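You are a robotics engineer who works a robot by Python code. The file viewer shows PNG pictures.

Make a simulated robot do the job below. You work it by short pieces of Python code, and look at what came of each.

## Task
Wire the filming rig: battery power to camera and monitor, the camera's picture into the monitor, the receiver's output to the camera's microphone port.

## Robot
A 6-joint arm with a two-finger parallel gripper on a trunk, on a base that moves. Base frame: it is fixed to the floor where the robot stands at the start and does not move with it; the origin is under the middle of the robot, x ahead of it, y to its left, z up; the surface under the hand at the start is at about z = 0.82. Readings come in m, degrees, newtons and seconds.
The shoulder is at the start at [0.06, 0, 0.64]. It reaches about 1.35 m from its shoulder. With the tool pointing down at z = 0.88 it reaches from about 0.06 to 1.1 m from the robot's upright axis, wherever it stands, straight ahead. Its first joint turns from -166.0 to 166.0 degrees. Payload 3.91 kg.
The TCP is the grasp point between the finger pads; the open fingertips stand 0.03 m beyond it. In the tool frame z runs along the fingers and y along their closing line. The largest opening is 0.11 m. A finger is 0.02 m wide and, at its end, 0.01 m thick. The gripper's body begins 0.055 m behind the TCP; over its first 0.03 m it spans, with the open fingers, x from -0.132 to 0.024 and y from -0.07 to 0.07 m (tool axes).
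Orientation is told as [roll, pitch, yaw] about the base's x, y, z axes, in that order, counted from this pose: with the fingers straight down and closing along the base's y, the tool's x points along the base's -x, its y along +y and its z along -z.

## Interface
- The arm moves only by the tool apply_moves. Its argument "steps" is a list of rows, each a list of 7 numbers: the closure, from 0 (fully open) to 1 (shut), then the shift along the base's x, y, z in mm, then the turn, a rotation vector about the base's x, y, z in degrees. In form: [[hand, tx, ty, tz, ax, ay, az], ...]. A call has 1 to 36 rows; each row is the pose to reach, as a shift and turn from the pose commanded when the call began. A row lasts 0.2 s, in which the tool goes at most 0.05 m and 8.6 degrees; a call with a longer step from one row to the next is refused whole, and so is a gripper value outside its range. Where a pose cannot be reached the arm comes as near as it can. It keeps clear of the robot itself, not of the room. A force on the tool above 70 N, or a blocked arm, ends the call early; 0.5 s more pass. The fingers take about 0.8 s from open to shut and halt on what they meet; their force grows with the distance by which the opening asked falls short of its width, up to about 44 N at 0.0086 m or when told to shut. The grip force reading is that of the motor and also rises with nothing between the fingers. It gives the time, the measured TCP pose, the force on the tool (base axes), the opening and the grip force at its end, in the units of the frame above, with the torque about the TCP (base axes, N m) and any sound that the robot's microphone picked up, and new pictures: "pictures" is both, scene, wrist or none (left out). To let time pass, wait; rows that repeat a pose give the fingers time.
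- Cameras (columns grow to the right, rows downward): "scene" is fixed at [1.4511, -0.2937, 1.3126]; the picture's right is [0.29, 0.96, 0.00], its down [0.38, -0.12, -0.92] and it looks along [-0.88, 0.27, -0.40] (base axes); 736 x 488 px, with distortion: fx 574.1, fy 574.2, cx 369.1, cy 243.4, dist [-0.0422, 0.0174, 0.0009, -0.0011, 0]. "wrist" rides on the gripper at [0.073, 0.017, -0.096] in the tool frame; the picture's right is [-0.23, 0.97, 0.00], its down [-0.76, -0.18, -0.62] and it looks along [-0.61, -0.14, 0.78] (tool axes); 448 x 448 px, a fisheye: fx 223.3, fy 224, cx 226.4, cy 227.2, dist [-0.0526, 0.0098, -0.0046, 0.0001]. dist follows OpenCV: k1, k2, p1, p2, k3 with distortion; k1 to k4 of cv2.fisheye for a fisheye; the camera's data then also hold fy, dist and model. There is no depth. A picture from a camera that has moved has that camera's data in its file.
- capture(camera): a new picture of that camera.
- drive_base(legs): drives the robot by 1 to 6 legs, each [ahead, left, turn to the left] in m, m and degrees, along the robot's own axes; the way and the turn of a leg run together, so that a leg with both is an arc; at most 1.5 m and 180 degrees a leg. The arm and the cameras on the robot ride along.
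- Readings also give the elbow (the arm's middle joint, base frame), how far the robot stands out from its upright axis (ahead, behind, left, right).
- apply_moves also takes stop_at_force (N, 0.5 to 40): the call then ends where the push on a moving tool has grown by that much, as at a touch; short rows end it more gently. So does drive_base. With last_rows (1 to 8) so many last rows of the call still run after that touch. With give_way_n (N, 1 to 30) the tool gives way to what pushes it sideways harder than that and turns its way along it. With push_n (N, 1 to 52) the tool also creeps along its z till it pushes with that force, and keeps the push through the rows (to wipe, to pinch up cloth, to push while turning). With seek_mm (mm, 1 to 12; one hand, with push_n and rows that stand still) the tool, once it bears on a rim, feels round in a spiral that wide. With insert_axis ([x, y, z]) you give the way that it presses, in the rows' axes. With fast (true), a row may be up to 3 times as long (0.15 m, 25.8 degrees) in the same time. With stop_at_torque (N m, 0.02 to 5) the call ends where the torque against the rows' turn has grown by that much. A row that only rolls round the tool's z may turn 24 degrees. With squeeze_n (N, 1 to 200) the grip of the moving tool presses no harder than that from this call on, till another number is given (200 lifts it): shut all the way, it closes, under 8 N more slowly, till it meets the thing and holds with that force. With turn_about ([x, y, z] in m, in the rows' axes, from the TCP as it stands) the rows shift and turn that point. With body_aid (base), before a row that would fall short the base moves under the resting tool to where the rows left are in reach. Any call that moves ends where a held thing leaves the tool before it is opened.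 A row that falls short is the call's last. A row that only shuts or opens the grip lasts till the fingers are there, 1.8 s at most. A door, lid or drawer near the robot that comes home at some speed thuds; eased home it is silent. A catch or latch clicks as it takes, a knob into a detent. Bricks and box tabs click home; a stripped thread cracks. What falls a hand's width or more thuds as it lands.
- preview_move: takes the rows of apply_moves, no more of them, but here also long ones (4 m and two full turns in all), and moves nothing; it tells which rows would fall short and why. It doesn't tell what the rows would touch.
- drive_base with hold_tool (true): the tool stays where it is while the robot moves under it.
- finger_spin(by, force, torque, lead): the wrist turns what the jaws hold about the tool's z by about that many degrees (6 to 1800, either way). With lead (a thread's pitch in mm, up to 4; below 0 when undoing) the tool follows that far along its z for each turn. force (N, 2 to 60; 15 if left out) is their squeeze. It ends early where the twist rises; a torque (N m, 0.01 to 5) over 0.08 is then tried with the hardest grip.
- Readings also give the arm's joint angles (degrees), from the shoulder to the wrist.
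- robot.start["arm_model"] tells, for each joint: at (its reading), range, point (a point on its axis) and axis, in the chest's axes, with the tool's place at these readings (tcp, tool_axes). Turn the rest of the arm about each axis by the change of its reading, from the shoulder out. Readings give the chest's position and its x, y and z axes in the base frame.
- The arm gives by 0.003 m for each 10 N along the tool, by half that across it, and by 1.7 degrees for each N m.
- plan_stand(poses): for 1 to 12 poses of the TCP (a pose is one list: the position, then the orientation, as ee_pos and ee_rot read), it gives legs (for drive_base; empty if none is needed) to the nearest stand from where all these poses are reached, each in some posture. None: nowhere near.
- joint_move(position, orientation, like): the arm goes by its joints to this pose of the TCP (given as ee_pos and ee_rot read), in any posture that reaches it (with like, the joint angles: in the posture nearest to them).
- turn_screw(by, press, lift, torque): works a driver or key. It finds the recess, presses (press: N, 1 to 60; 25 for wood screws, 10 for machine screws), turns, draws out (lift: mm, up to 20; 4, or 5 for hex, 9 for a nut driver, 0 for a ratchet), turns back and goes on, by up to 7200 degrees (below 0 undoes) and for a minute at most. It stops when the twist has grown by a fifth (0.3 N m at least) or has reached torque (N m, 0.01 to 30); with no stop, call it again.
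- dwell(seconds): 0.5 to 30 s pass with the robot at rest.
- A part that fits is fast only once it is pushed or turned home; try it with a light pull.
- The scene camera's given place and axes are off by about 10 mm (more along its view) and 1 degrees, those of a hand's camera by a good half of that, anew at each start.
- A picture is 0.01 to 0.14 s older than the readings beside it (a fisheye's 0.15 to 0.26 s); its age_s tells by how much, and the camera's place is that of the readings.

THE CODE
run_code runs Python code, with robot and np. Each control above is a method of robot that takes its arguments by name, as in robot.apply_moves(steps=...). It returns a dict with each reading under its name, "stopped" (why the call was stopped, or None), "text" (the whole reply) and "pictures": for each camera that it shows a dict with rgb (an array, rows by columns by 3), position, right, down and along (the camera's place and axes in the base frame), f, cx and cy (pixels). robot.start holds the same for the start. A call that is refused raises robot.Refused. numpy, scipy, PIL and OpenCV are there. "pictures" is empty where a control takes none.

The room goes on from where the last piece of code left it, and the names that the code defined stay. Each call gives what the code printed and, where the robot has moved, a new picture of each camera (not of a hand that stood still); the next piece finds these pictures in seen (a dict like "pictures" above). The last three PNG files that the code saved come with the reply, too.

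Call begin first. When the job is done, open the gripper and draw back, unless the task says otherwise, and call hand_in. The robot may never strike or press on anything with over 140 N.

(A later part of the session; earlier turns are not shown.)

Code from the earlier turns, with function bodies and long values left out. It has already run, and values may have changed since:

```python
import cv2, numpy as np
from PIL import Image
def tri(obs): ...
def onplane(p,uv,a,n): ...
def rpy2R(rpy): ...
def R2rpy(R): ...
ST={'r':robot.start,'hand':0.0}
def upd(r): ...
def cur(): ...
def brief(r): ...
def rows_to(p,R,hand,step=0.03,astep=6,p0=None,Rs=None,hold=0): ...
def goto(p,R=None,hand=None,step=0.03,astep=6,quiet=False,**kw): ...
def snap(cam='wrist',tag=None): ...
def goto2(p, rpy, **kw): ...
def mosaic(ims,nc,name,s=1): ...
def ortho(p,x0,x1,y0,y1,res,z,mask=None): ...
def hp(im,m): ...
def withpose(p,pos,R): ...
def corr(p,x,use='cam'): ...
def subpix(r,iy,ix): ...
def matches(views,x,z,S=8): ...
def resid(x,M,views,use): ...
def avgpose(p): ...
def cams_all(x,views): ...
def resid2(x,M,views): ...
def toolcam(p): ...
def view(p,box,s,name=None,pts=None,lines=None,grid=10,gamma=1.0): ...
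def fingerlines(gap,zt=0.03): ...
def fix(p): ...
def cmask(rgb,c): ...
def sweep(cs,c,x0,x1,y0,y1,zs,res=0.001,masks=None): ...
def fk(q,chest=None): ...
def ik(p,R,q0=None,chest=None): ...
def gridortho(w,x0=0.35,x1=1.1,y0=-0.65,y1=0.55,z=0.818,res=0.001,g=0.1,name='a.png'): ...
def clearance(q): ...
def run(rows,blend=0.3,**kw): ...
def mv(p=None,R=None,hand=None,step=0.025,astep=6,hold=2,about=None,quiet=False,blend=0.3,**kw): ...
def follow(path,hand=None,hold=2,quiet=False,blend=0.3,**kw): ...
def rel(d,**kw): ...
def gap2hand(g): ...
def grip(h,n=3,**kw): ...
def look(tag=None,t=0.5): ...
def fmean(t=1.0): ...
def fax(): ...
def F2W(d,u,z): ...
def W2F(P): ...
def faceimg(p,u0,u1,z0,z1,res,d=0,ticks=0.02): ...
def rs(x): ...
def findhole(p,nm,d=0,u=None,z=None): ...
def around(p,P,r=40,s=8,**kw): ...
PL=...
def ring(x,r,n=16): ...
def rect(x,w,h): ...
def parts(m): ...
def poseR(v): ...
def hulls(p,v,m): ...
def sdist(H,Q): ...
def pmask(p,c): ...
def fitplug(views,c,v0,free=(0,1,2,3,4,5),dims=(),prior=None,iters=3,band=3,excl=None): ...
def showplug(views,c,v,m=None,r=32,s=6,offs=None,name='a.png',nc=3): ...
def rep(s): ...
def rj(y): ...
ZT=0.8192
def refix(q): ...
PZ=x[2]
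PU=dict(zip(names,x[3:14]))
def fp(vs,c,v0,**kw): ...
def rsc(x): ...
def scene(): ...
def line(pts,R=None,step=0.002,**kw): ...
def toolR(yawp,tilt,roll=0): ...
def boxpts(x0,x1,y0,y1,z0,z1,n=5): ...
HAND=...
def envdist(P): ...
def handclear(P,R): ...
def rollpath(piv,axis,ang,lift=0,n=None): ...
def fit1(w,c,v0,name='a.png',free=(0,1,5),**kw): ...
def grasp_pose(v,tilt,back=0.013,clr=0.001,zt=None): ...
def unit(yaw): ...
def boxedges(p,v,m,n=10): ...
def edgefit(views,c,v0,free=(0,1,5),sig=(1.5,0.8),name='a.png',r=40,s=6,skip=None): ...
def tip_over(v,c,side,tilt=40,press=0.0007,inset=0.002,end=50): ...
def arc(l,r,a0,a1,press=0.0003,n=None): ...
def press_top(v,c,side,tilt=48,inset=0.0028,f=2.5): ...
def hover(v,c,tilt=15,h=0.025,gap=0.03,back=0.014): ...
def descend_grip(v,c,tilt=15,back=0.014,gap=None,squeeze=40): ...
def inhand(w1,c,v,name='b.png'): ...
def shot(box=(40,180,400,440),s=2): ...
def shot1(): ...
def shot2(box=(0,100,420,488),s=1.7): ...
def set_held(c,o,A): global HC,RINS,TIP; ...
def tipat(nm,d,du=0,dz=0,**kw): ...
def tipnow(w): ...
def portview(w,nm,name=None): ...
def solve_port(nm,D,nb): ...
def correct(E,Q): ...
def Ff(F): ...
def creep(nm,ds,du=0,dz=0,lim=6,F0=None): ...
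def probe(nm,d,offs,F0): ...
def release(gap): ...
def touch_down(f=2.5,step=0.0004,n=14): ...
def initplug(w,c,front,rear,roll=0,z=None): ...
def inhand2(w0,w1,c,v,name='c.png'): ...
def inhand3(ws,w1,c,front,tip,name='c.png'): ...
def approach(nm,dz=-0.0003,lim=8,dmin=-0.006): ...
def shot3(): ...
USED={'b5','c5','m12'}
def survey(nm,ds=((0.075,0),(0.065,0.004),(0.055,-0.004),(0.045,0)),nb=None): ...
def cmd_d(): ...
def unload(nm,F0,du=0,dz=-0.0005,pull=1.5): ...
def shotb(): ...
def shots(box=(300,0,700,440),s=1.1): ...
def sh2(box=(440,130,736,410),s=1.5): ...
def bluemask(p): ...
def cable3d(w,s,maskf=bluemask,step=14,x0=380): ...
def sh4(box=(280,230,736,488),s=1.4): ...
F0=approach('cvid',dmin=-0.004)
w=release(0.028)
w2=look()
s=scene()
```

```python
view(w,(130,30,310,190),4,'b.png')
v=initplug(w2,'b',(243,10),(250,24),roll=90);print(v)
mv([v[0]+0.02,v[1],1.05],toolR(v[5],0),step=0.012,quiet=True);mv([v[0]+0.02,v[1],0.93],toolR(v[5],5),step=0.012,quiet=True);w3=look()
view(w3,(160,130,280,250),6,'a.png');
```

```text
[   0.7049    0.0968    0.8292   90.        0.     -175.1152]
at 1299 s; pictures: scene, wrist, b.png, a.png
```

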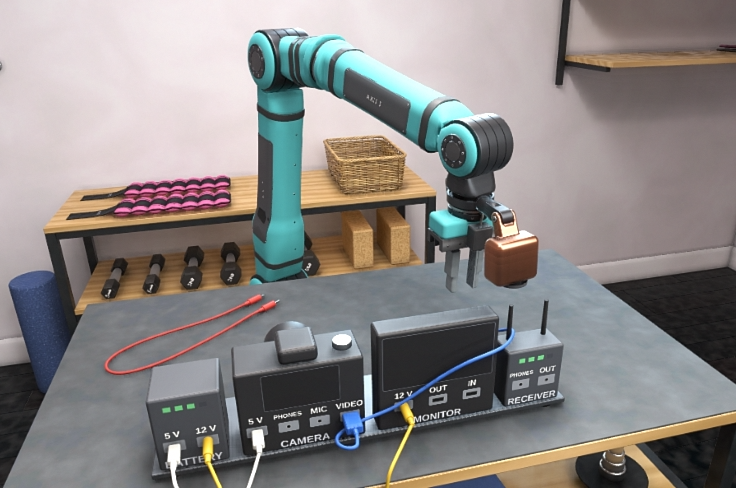

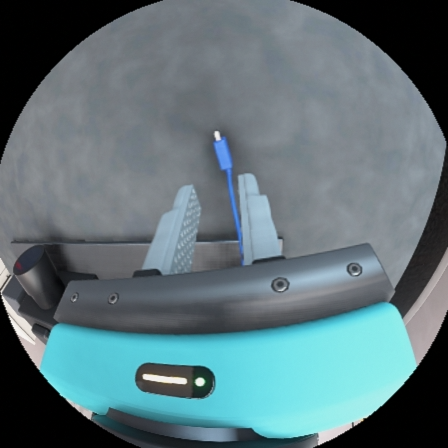

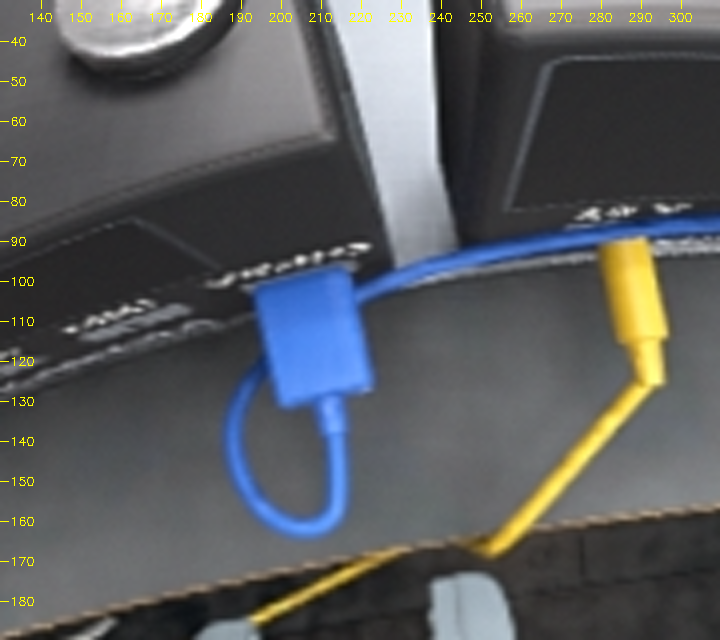

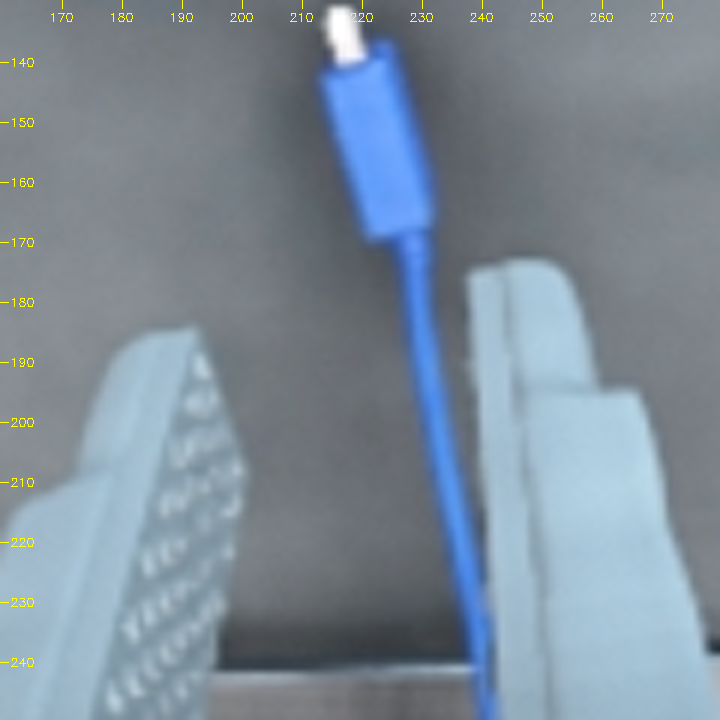

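```python
v=initplug(w3,'b',(218.5,139),(226,169),z=ZT+0.02);v[2]=ZT+0.01;v[3]=90
v=edgefit([w3],'b',v,name='a.png');vB=v.copy()
q0=np.array(ST['r']['joint angles'],float)
for a in (110,125,140,155,170,185):
    f=np.r_[np.array([0.913,0.115])+0.205*unit(a)[:2],ZT+0.005];vv=np.r_[f,0,0,a]
    P,R=grasp_pose(vv,15,back=0.014);h1=envdist(P+HAND@R.T)
    R2=toolR(a,0,-38);P2=f-unit(a)*0.014+[0,0,0.005]-R2@[0,0,0.03];h2=envdist(P2+HAND@R2.T);q,e=ik(P2,R2,q0)
    print(a,f[:2],'wide',round(h1.min(),3),h1.argmin(),'rolled',round(h2.min(),3),h2.argmin(),np.round(q),round(e,1))
```

```text
b [   0.6993    0.0984    0.8292   90.        0.     -175.8358] -75.0
110 [0.8429 0.3076] wide 0.005 6 rolled 0.034 6 [-36.  12.   0. 104. -16.  28. 114.] 0.0
125 [0.7954 0.2829] wide 0.002 6 rolled 0.034 10 [-33.   7.   0. 110.   9.  25.  78.] 0.0
140 [0.756  0.2468] wide 0.006 6 rolled 0.034 10 [-28.   4.   0. 114.  31.  31.  42.] 0.0
155 [0.7272 0.2016] wide 0.006 6 rolled 0.034 10 [-22.   2.   0. 116.  42.  42.  16.] 0.0
170 [0.7111 0.1506] wide 0.008 6 rolled 0.034 10 [-16.   2.   0. 116.  44.  55.  -2.] 0.0
185 [0.7088 0.0971] wide 0.006 6 rolled 0.031 6 [-11.   5.   0. 113.  42.  68. -17.] 0.0
at 1299 s; pictures: a.png
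```

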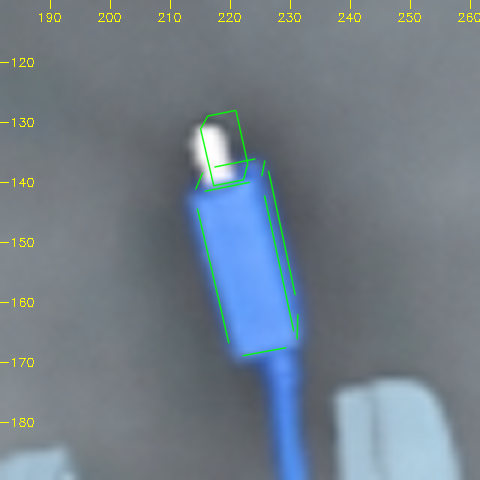

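```python
wh=hover(vB,'b',5,h=0.035,gap=0.026);vB=edgefit([wh],'b',vB,name='b.png')
P,R=grasp_pose(vB,5,back=0.013,clr=0.006)
mv(P+[0,0,0.018],R,step=0.008,quiet=True,blend=0,hand=gap2hand(0.022));mv(P,R,step=0.004,quiet=True,blend=0,stop_at_force=4);w0=look()
grip(1.0,n=6,squeeze_n=25);w1=look();mosaic([view(x,(175,150,255,230),6) for x in (w0,w1)],2,'a.png')
```

```text
b [   0.7006    0.0985    0.8292   90.        0.     -172.1056] -70.5
t 1305.7 pos [0.7159, 0.0991, 0.8564] rot [-0.1, 5.3, 7.8] F [-0.7, 0.5, -0.3] gap 0.0101 24.1 q [-24.0, 6.0, 0.0, 106.0, 1.0, 73.0, 12.0]
at 1306 s; pictures: scene, wrist, b.png, a.png
```

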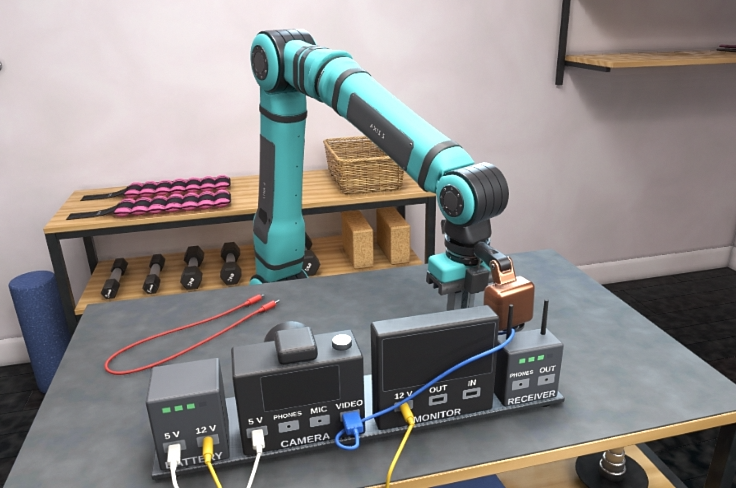

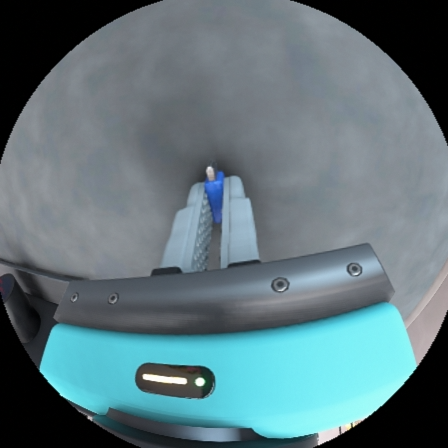

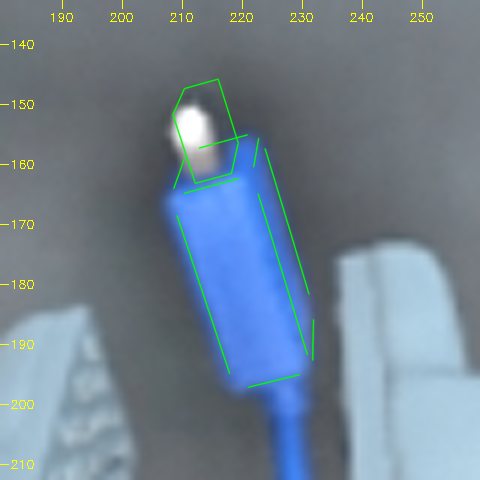

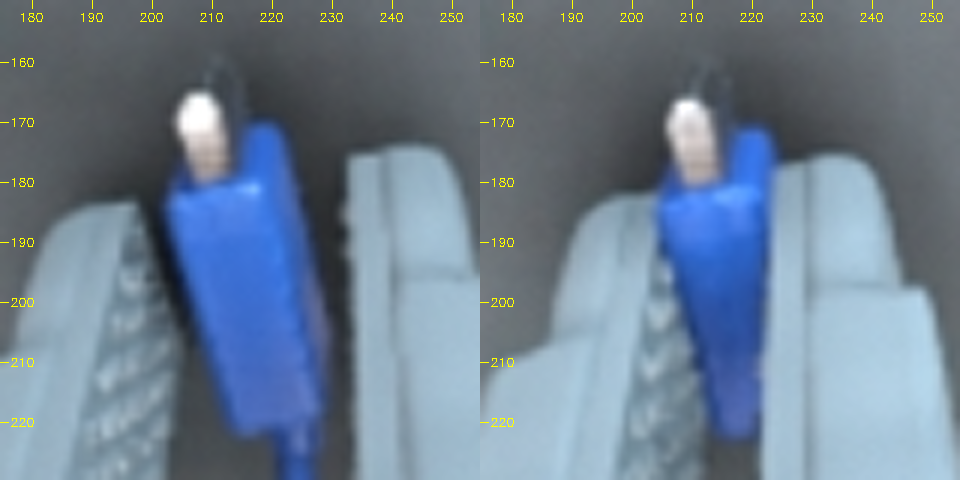

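```python
rel([0,0,0.012],step=0.004,quiet=True)
rel([-0.014,0.012,0],step=0.002,stop_at_force=2.5)
P,R=ST['cmd'];tp=P+R@[0,0,0.03];R2=toolR(178,5,-40);tp[2]=ZT+0.018;P2=tp-R2@[0,0,0.03];print(handclear(P2-[0,0,0.01],R2),envdist(P2-[0,0,0.01]+HAND@R2.T).argmin())
mv(tp,R2,about=[0,0,0.03],step=0.005,quiet=True);print(touch_down(f=1.5,step=0.001,n=14));brief(ST['r']);w=look()
```

```text
t 1310.1 pos [0.7011, 0.1117, 0.8681] rot [-0.1, 5.3, 7.8] F [-0.1, 0.5, -0.4] gap 0.0101 23.7 q [-25.5, 4.8, 0.0, 106.0, 1.2, 74.1, 13.5]  
0.02600144257695569 10
(4, array([0.8, 0.8, 1.9]))
t 1320.8 pos [0.7009, 0.09, 0.8535] rot [40.4, 3.7, 1.1] F [0.2, 0.1, 0.9] gap 0.0101 23.5 q [-11.3, 2.7, 0.0, 115.5, 44.4, 67.6, -12.2]
at 1321 s; pictures: scene, wrist
```

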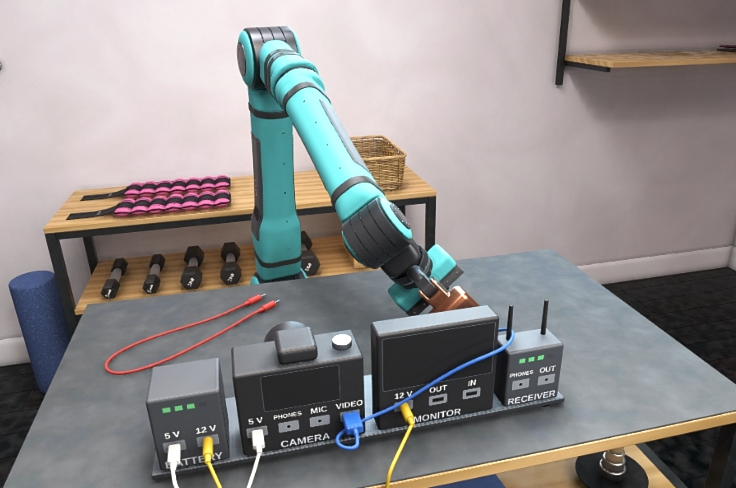

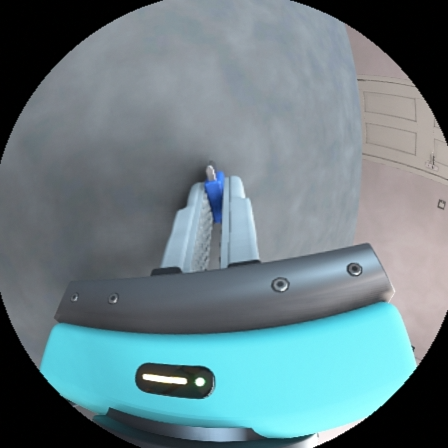

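```python
rel([0,0,0.002],quiet=True,blend=0);grip(gap2hand(0.0145),n=4);w1=look()
P,R=ST['cmd'];mv(P-R[:,2]*0.009,step=0.002,quiet=True,blend=0);w2=look()
P,R=ST['cmd'];mv(P-R[:,2]*0.015+[0,0,0.002],step=0.002,quiet=True,blend=0);w3=look()
mv(ST['cmd'][0]+[0,0.015,0.02],toolR(178,8,0),step=0.008,hand=gap2hand(0.034));w4=look()
mosaic([view(x,(150,110,290,250),3.2,grid=0) for x in (w1,w2,w3,w4)],2,'a.png')
```

```text
t 1323.1 pos [0.7013, 0.0929, 0.8547] rot [40.3, 3.8, 1.1] F [0.1, 0.2, -0.5] gap 0.015 0.1 q [-11.4, 2.7, 0.0, 115.3, 44.4, 67.8, -12.0]  
t 1330.4 pos [0.703, 0.0926, 0.8973] rot [-0.1, 7.7, -2.2] F [0.4, 0.1, 0.9] gap 0.0339 0.1 q [-23.3, 4.3, 0.0, 103.6, 2.7, 79.1, 21.0]
at 1331 s; pictures: scene, wrist, a.png
```

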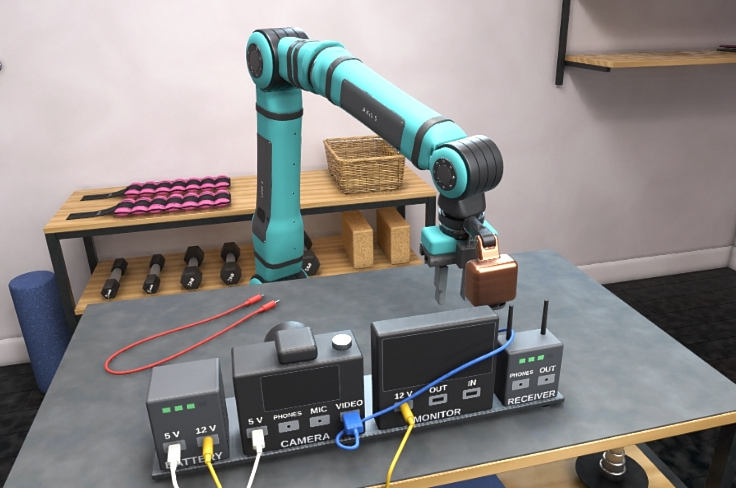

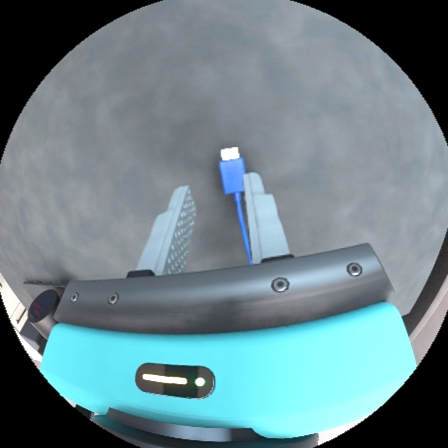

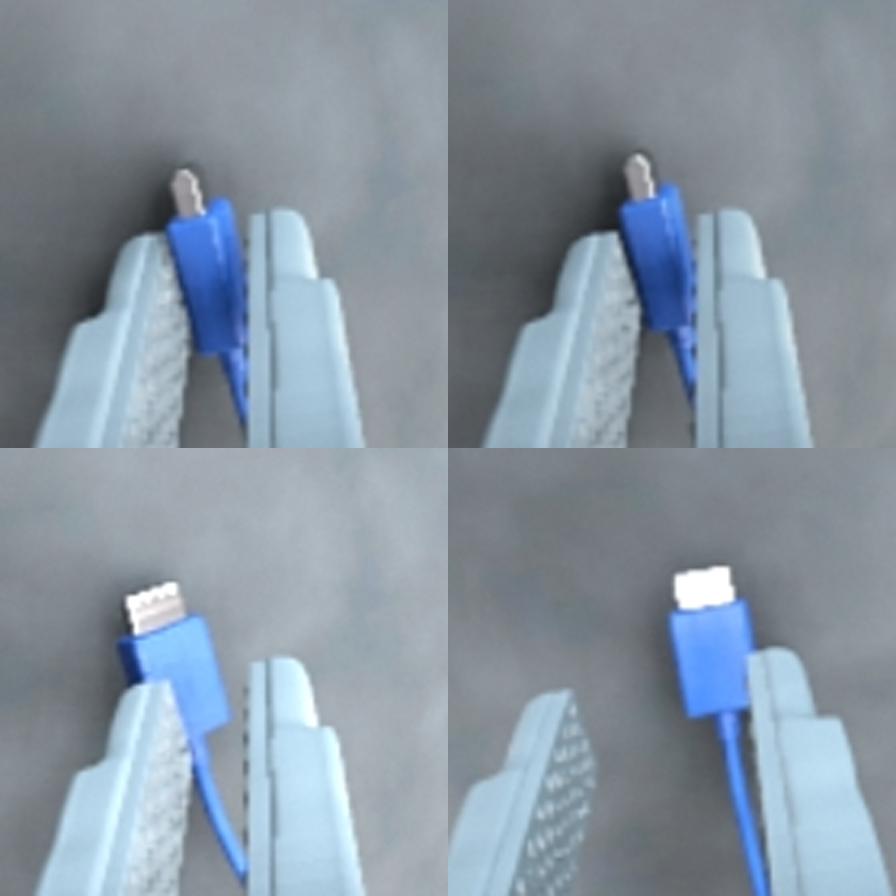

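```python
PL['b']['W']=0.0192
v=initplug(w4,'b',(230.5,158.5),(234,192),z=ZT+0.01);v[2]=ZT+0.005;print(v)
v=fit1(w4,'b',v,name=None)
wh=hover(v,'b',15,h=0.025,gap=0.034);v=fit1(wh,'b',v,name=None);v=edgefit([wh],'b',v,name='a.png');vB=v.copy()
P,R=grasp_pose(v,15,back=0.014);print(P,handclear(P,R),handclear(F2W(-0.009,PU['min'],PZ)-RINS@TIP,RINS))
```

```text
[  0.6878   0.1038   0.8242   0.       0.     171.7985]
b [  0.6905   0.1029   0.8242   0.       0.     175.8097] 0.73
b [  0.6944   0.1037   0.8242   0.       0.     178.3359] 0.43
b [  0.6937   0.1046   0.8242   0.       0.     176.9705] -78.6
[0.7154 0.1034 0.8518] 0.021954888934775006 0.010536665912712717
at 1332 s; pictures: scene, wrist, a.png
```

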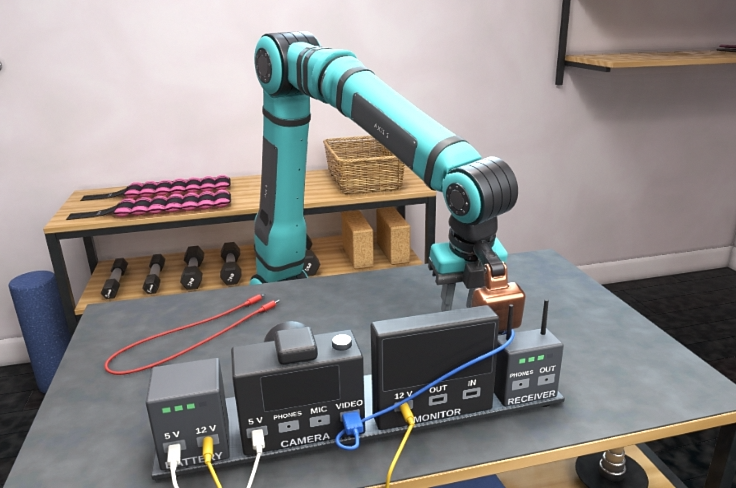

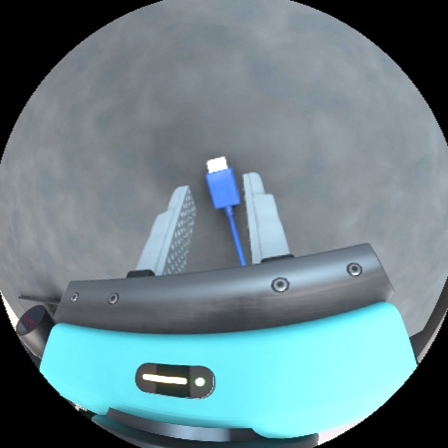

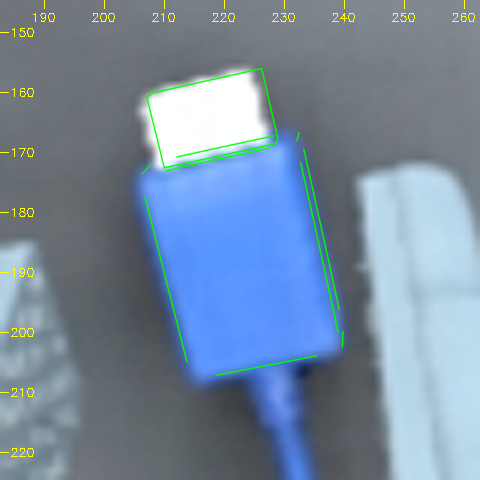

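```python
vB=(vB+np.array([0.6944,0.1037,0.8242,0,0,178.3]))/2
w0,w1=descend_grip(vB,'b',tilt=15,back=0.014,gap=0.028)
mosaic([view(x,(175,140,255,220),6) for x in (w0,w1)],2,'a.png')
```

```text
touch after 6 [-3.3  2.1  3.9] cmd above nominal 0.0003818181818184829
t 1349.3 pos [0.7164, 0.104, 0.8527] rot [-0.2, 15.1, -2.5] F [-0.6, 0.4, 0.0] gap 0.019 44.4 q [-22.9, 9.3, 0.0, 103.0, 5.4, 81.7, 20.1]
at 1350 s; pictures: scene, wrist, a.png
```

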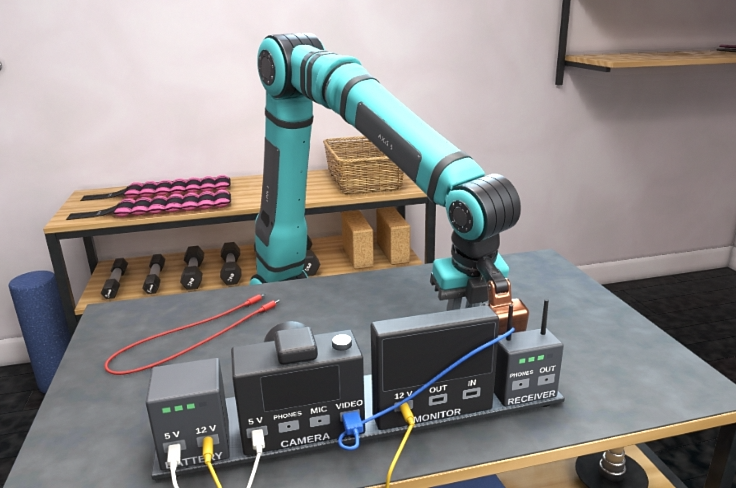

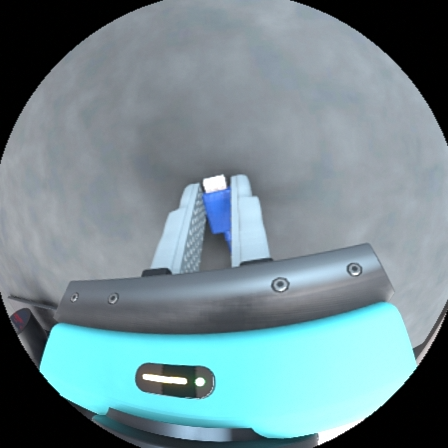

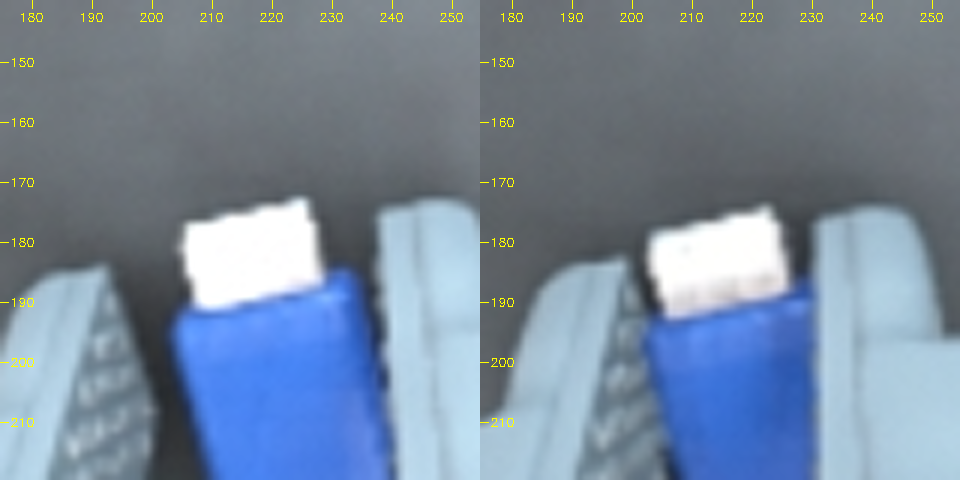

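```python
rel([0,0,0.004],step=0.002,quiet=True,blend=0)
P,R=ST['cmd'];tp=P+R@[0,0,0.03];R2=toolR(205,15);P2=tp+[-0.004,0,0]-R2@[0,0,0.03];print(handclear(P2-[0,0,0.004],R2),handclear(P2-[0,0,0.004]-unit(205)*0.012,R2))
mv(tp+[-0.004,0,0],R2,about=[0,0,0.03],step=0.003,astep=3,quiet=True,stop_at_force=4,blend=0.3)
rel([0,0,-0.002],step=0.001,quiet=True,blend=0);print(touch_down(f=1.8,step=0.0005,n=10));rel([0,0,0.0012],quiet=True,blend=0);wa=look()
grip(gap2hand(0.0235),n=5);wb=look();mosaic([view(x,(175,150,255,240),6) for x in (wa,wb)],2,'a.png')
```

```text
0.028699577288132477 0.01898127015737095
(6, array([0. , 0. , 2.9]))
t 1368.2 pos [0.7108, 0.1058, 0.851] rot [0.3, 15.1, 25.0] F [0.4, -1.4, 0.2] gap 0.0235 0.0 q [-25.3, 9.2, 0.0, 103.1, -0.7, 82.6, -3.3]
at 1369 s; pictures: scene, wrist, a.png
```

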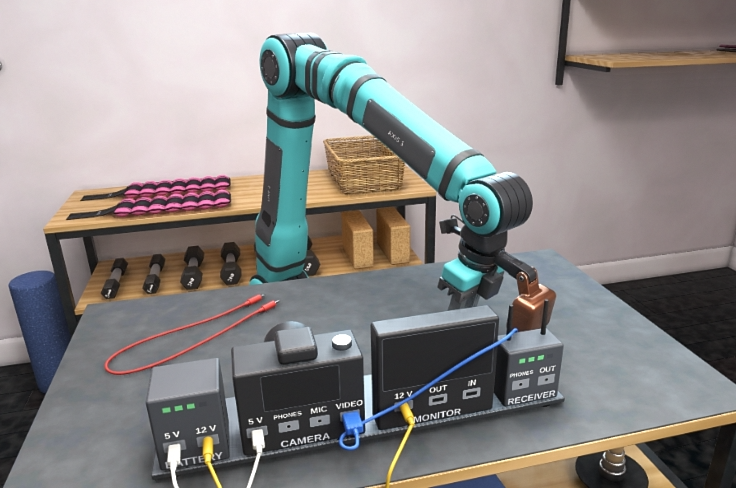

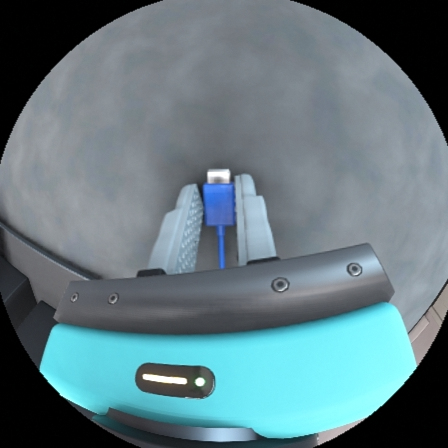

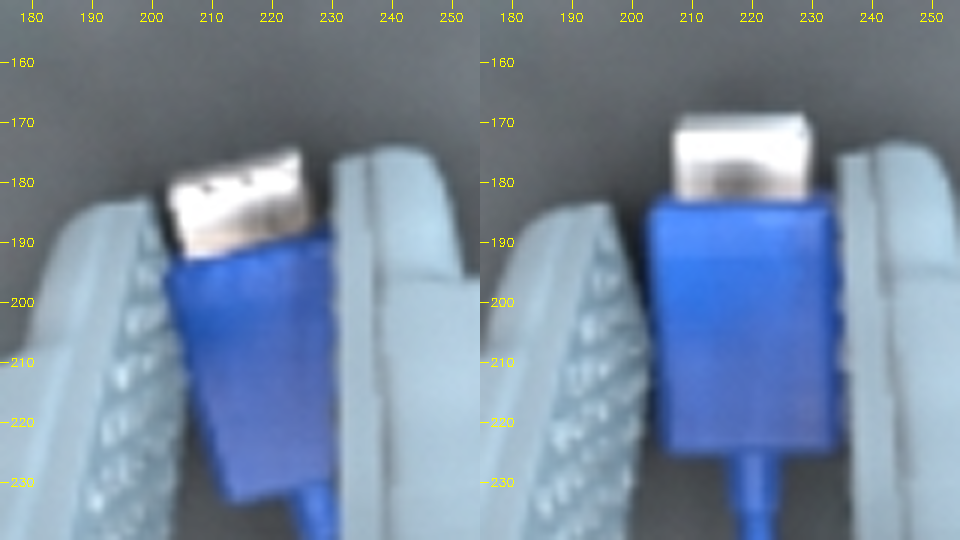

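```python
grip(gap2hand(0.032),n=4);wb=look()
v=initplug(wb,'b',(218.5,182.5),(220,224),z=ZT+0.01);v[2]=ZT+0.005;print(v)
v=fit1(wb,'b',v,name='b.png');v2=edgefit([wb],'b',v,name='a.png')
P,R=wb['tcp'];print((v[:3]-P)@R,(v2[:3]-P)@R)
```

```text
t 1369.9 pos [0.7099, 0.1066, 0.8516] rot [0.2, 15.2, 24.9] F [0.4, -0.8, -0.7] gap 0.0319 0.1 q [-25.3, 9.3, 0.0, 103.1, -0.7, 82.6, -3.2]  
[   0.6947    0.1028    0.8242    0.        0.     -165.4759]
b [   0.697     0.1027    0.8242    0.        0.     -165.1595] 0.55
b [   0.6964    0.103     0.8242    0.        0.     -166.0713] -91.5
[0.0062 0.0018 0.0294] [0.0066 0.0023 0.0295]
at 1370 s; pictures: scene, wrist, b.png, a.png
```

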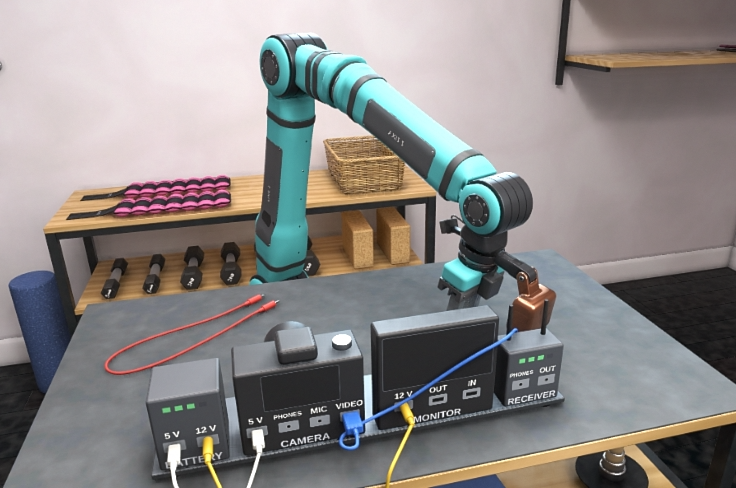

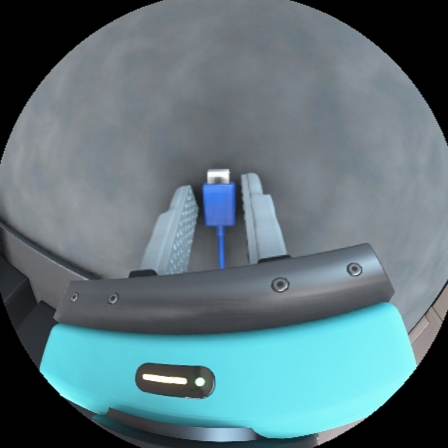

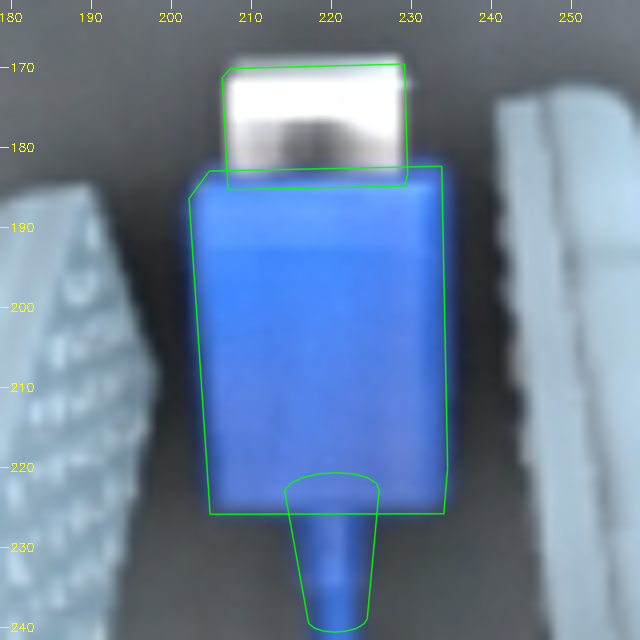

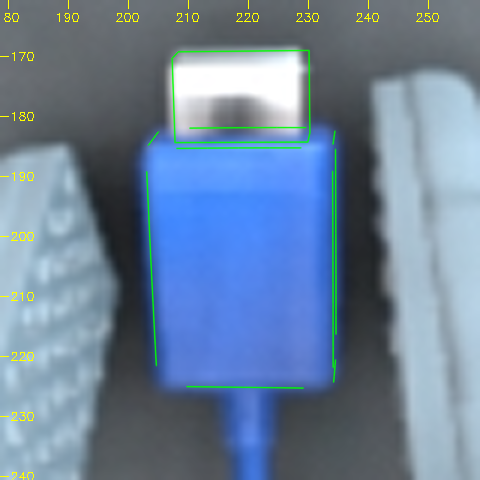

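```python
vv=(v+v2)/2;cc=vv[:3]-unit(vv[5])*0.0133;vv[5]=201;vv[:3]=cc+unit(201)*0.0133
P,R=grasp_pose(vv,15,back=0.0145,clr=0);print(handclear(P,R))
rel([0,0,0.002],quiet=True,blend=0);mv(P+[0,0,0.0025],R,step=0.002,astep=2,quiet=True,blend=0.3,stop_at_force=4)
i,F=touch_down(f=1.8,step=0.0005,n=10);print(i,F);rel([0,0,F[2]/3300+0.0002],quiet=True,blend=0);w0=look()
grip(1.0,n=6,squeeze_n=40);w1=look();mosaic([view(x,(175,140,255,220),6) for x in (w0,w1)],2,'a.png')
```

```text
0.01940626662555358
7 [-2.4 -0.2  3.6]
t 1387.5 pos [0.7189, 0.1093, 0.8523] rot [-0.2, 15.2, 20.9] F [0.4, -0.3, 1.0] gap 0.0185 43.9 q [-25.1, 10.0, 0.0, 102.0, 0.0, 83.0, 0.4]
at 1388 s; pictures: scene, wrist, a.png
```

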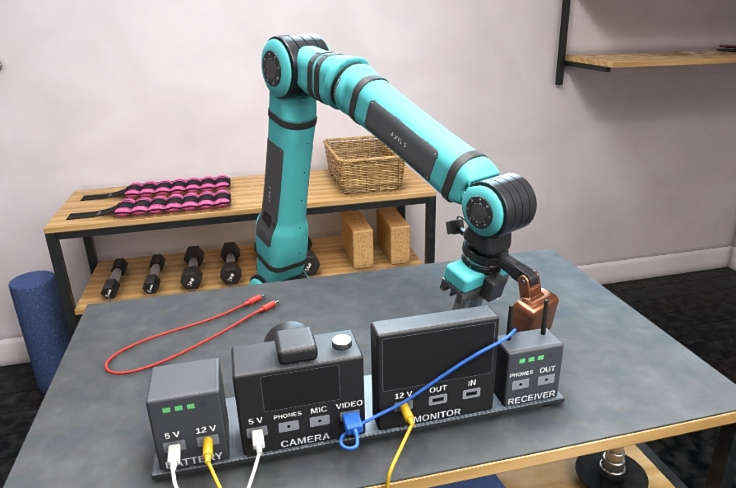

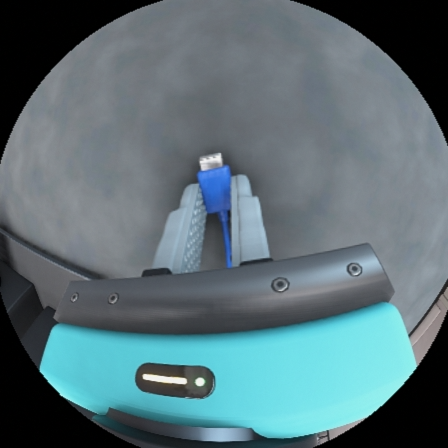

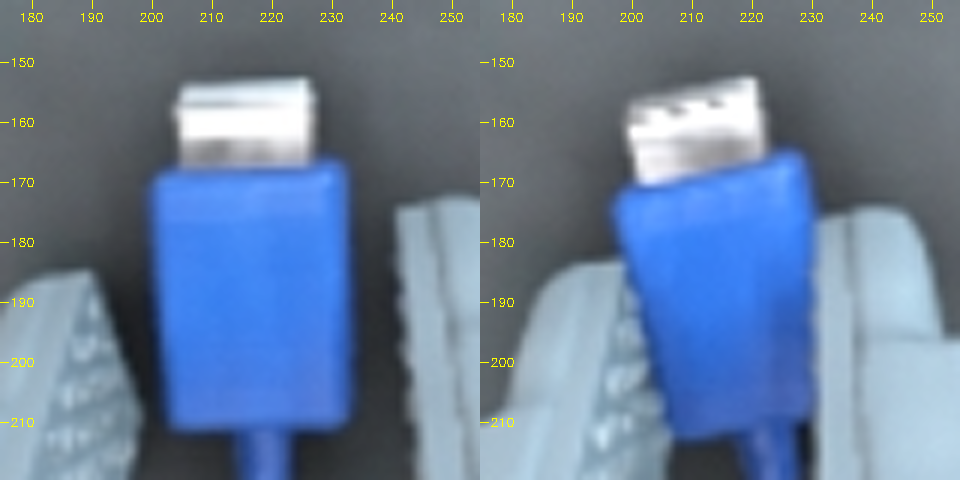

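```python
PL['b']['W']=0.0196
HO,HA=inhand3([w0,w1],w1,'b',(212.3,168.3),(209.6,155.5))
P,R=w0['tcp'];v=initplug(w0,'b',(216,167.5),(218,211),z=ZT+0.01);v[2]=ZT+0.005;v=fit1(w0,'b',v,name=None);v2=edgefit([w0],'b',v,name='a.png');print((v2[:3]-P)@R)
v3=edgefit([w0],'b',v2,free=(0,1,2,4,5),name=None)
set_held('b',HO,HA)
```

```text
front [0.0162 0.0001 0.0334] tip [0.0243 0.0002 0.0356] pin len 0.008430680477603134 axis [0.965  0.0003 0.2623] tcp z [np.float64(0.8524), np.float64(0.8519)]
b [   0.6965    0.103     0.8242    0.        0.     -168.145 ] 0.45
b [   0.6962    0.1036    0.8242    0.        0.     -169.9077] -91.9
[0.0156 0.0031 0.0334]
b [   0.696     0.1036    0.8253    0.        2.8694 -169.8137] -92.7
TIP [0.0249 0.     0.0357] tilt 15.208052842028302
at 1388 s; pictures: c.png, a.png
```

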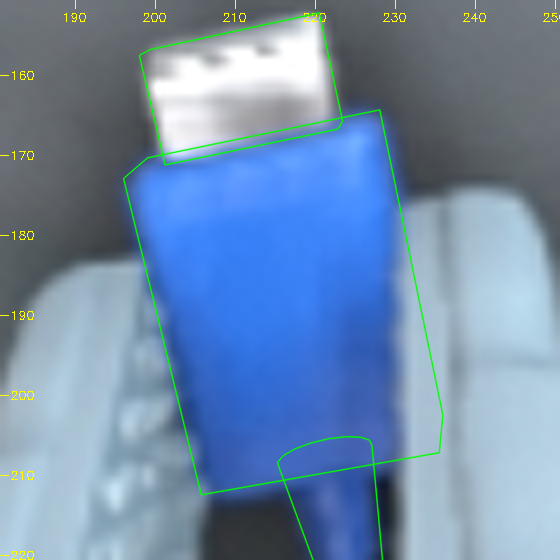

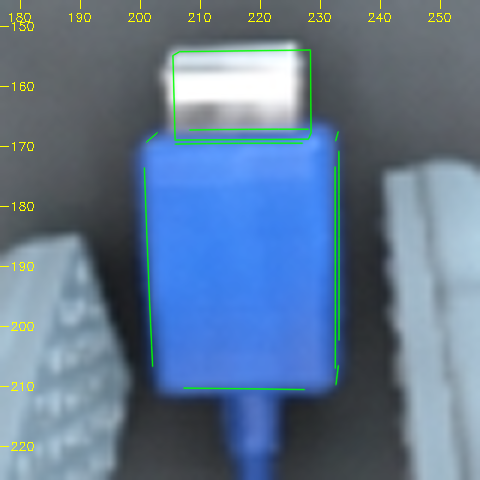

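```python
ims=[]
rel([0.002,0,0.03],step=0.004,quiet=True,stop_at_force=5)
for P,R in [([0.73,0.11,0.96],toolR(195,0)),([0.80,0.10,1.07],toolR(185,-5)),([0.92,0.10,1.15],toolR(176,-10)),([1.03,0.10,1.12],toolR(176,-12))]:
    print(round(handclear(np.array(P),R),3));r=mv(P,R,step=0.008,quiet=True,stop_at_force=5);ims.append(sh4((280,130,736,488),1.3))
    if r['stopped']: break
mosaic(ims,2,'a.png')
```

```text
0.057
0.161
0.229
0.205
at 1414 s; pictures: scene, wrist, a.png
```

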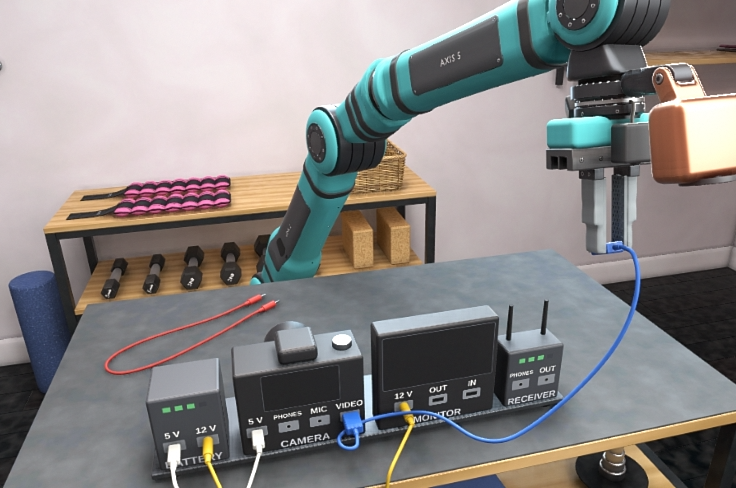

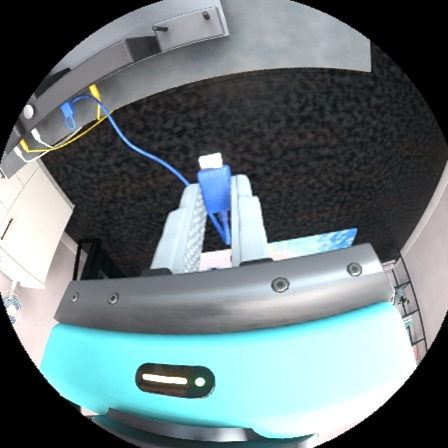

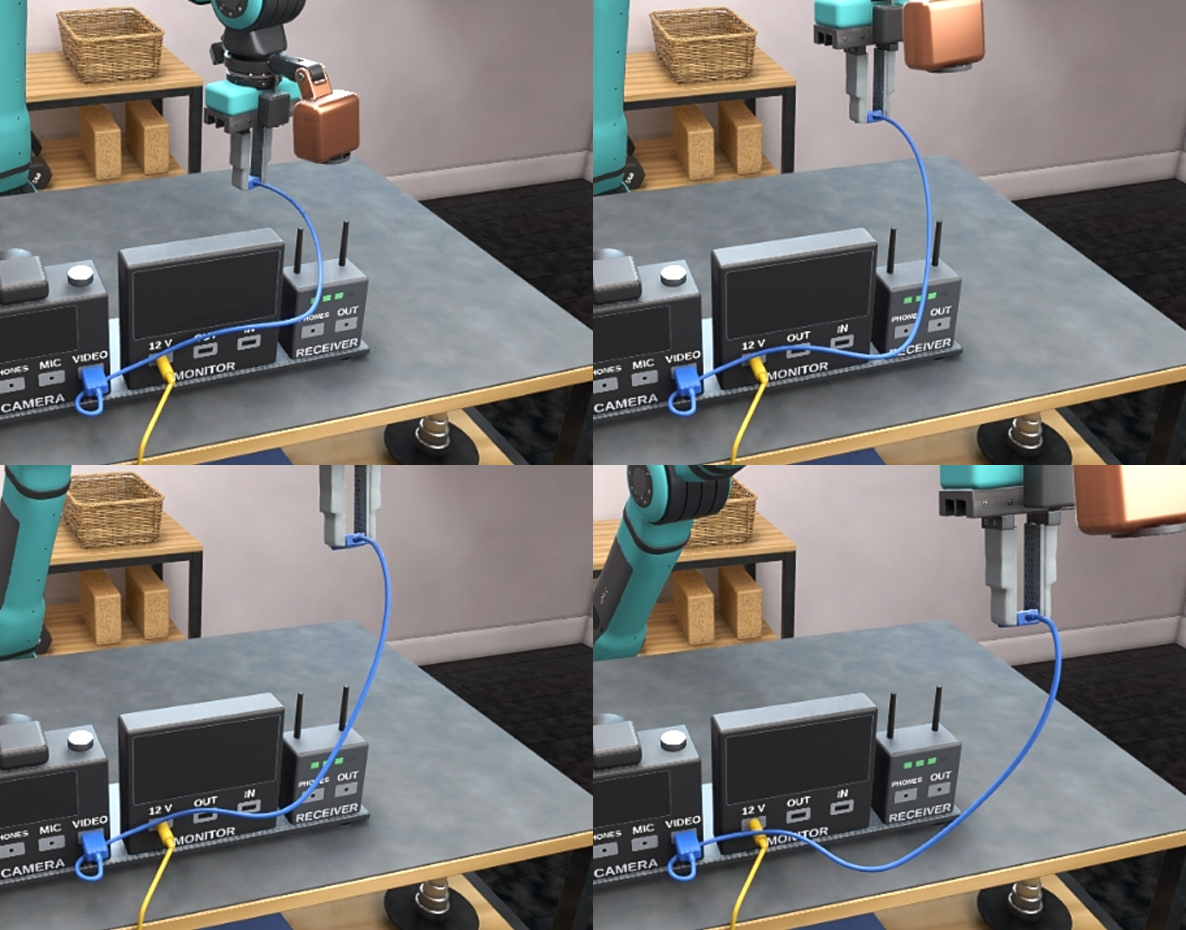

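```python
mv([1.06,0.03,1.0],toolR(176.2,-5),step=0.01,quiet=True)
tipat('min',0.075,0,0.05,step=0.008,quiet=True);a=sh4()
F0=approach('min',dmin=-0.004);Image.fromarray(a).save('b.png')
```

```text
kin: true-cmd [-0.02  0.47  0.01] sd [0.78 0.58 0.14] rot [-0.13 -0.17  0.08]
vision 11 tip true-cmd (d,u,z) mm [-0.59 -0.01 -0.02] sd [0.2  0.2  0.25] res 4.3
prior 11 tip true-cmd (d,u,z) mm [-0.55  0.02 -0.02] sd [0.19 0.2  0.23] res 4.4
clear 0.014691514051814108
cmd d 2.0 | meas d 1.8 du 1.5 dz -1.4 | F [-0.6  0.7  1.9] [-0.02  0.02  0.01] []
cmd d 1.0 | meas d 0.7 du 0.9 dz 0.9 | F [0.6 1.1 0.4] [0.01 0.   0.  ] []
cmd d 0.0 | meas d -0.3 du 0.5 dz -0.3 | F [ 0.7 -0.4 -0.7] [ 0.   -0.06 -0.02] []
cmd d -1.0 | meas d -0.0 du 1.2 dz -0.5 | F [ 1.9  0.  -1.8] [ 0.   -0.08  0.01] []
cmd d -2.0 | meas d 0.0 du 0.4 dz -0.6 | F [ 3.3 -0.6 -2.1] [-0.02 -0.15  0.04] []
cmd d -3.0 | meas d -2.4 du 0.7 dz -1.1 | F [ 4.9 -1.2 -1.5] [-0.05 -0.21  0.03] []
cmd d -4.0 | meas d -3.2 du 0.5 dz -1.3 | F [ 6.3 -1.5 -2.2] [-0.05 -0.26  0.05] []
at 1444 s; pictures: scene, wrist, a.png, b.png
```

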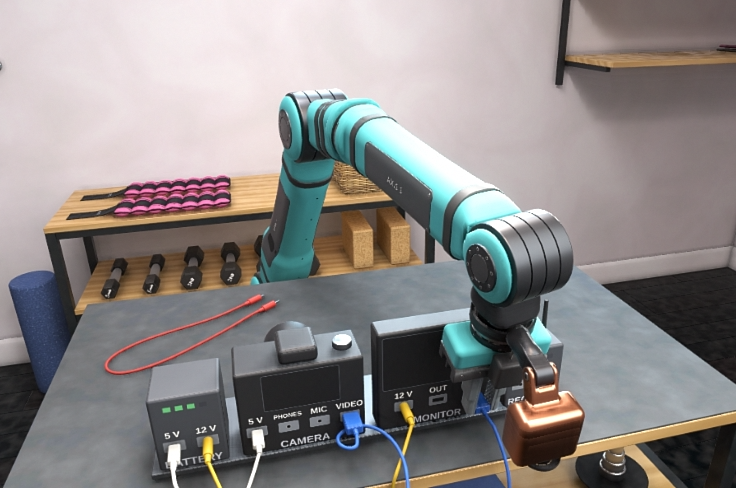

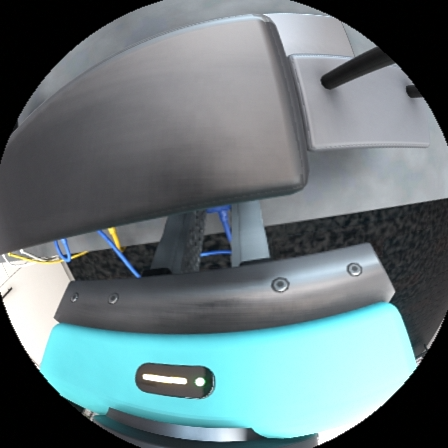

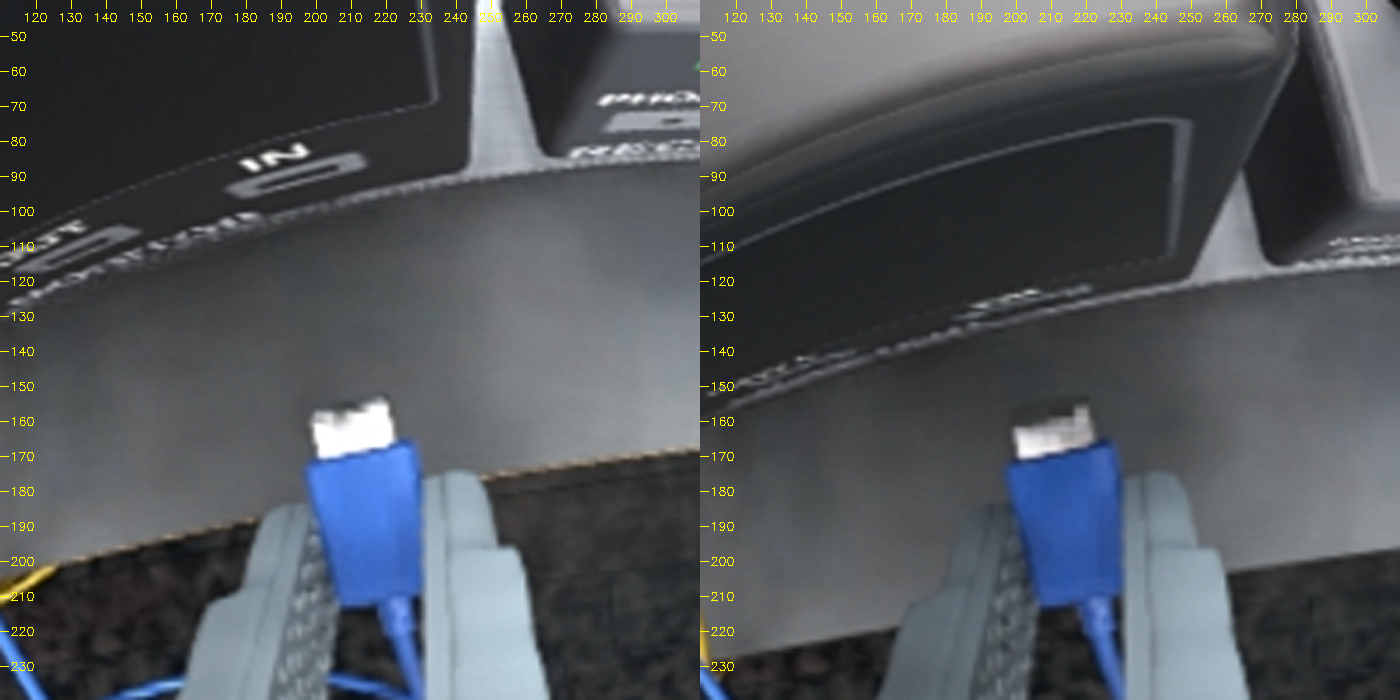

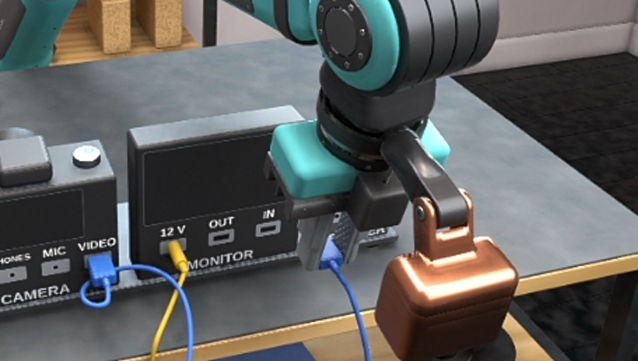

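```python
creep('min',np.arange(-0.005,-0.0165,-0.001),du=-0.0002,dz=-0.0009,lim=16,F0=F0);w=look()
```

```text
cmd d -5.0 | meas d -3.7 du 0.4 dz -1.4 | F [ 8.2 -1.2  0.4] [-0.03 -0.22  0.06] []
cmd d -6.0 | meas d -2.4 du 0.9 dz -0.6 | F [ 9.1 -0.7  0.3] [-0.05 -0.22  0.06] []
cmd d -7.0 | meas d -5.2 du 0.0 dz -0.9 | F [ 9.3 -0.3  0.2] [ 0.   -0.27  0.04] []
cmd d -8.0 | meas d -6.7 du 0.5 dz -1.2 | F [ 8.9 -0.2  1.6] [-0.01 -0.18 -0.01] []
cmd d -9.0 | meas d -6.9 du 0.5 dz -1.2 | F [ 8.5 -0.9  1.7] [-0.03 -0.24  0.03] []
cmd d -10.0 | meas d -8.6 du -0.3 dz -1.0 | F [8.6 1.9 1.1] [ 0.01 -0.16 -0.03] ['heard: snap']
cmd d -11.0 | meas d -8.6 du -0.2 dz -1.0 | F [11.8 -0.7 -1.2] [-0.06 -0.36  0.01] []
cmd d -12.0 | meas d -8.7 du -0.2 dz -1.0 | F [17.7 -0.  -3.2] [ 0.   -0.63  0.02] []
at 1455 s; pictures: scene, wrist
```

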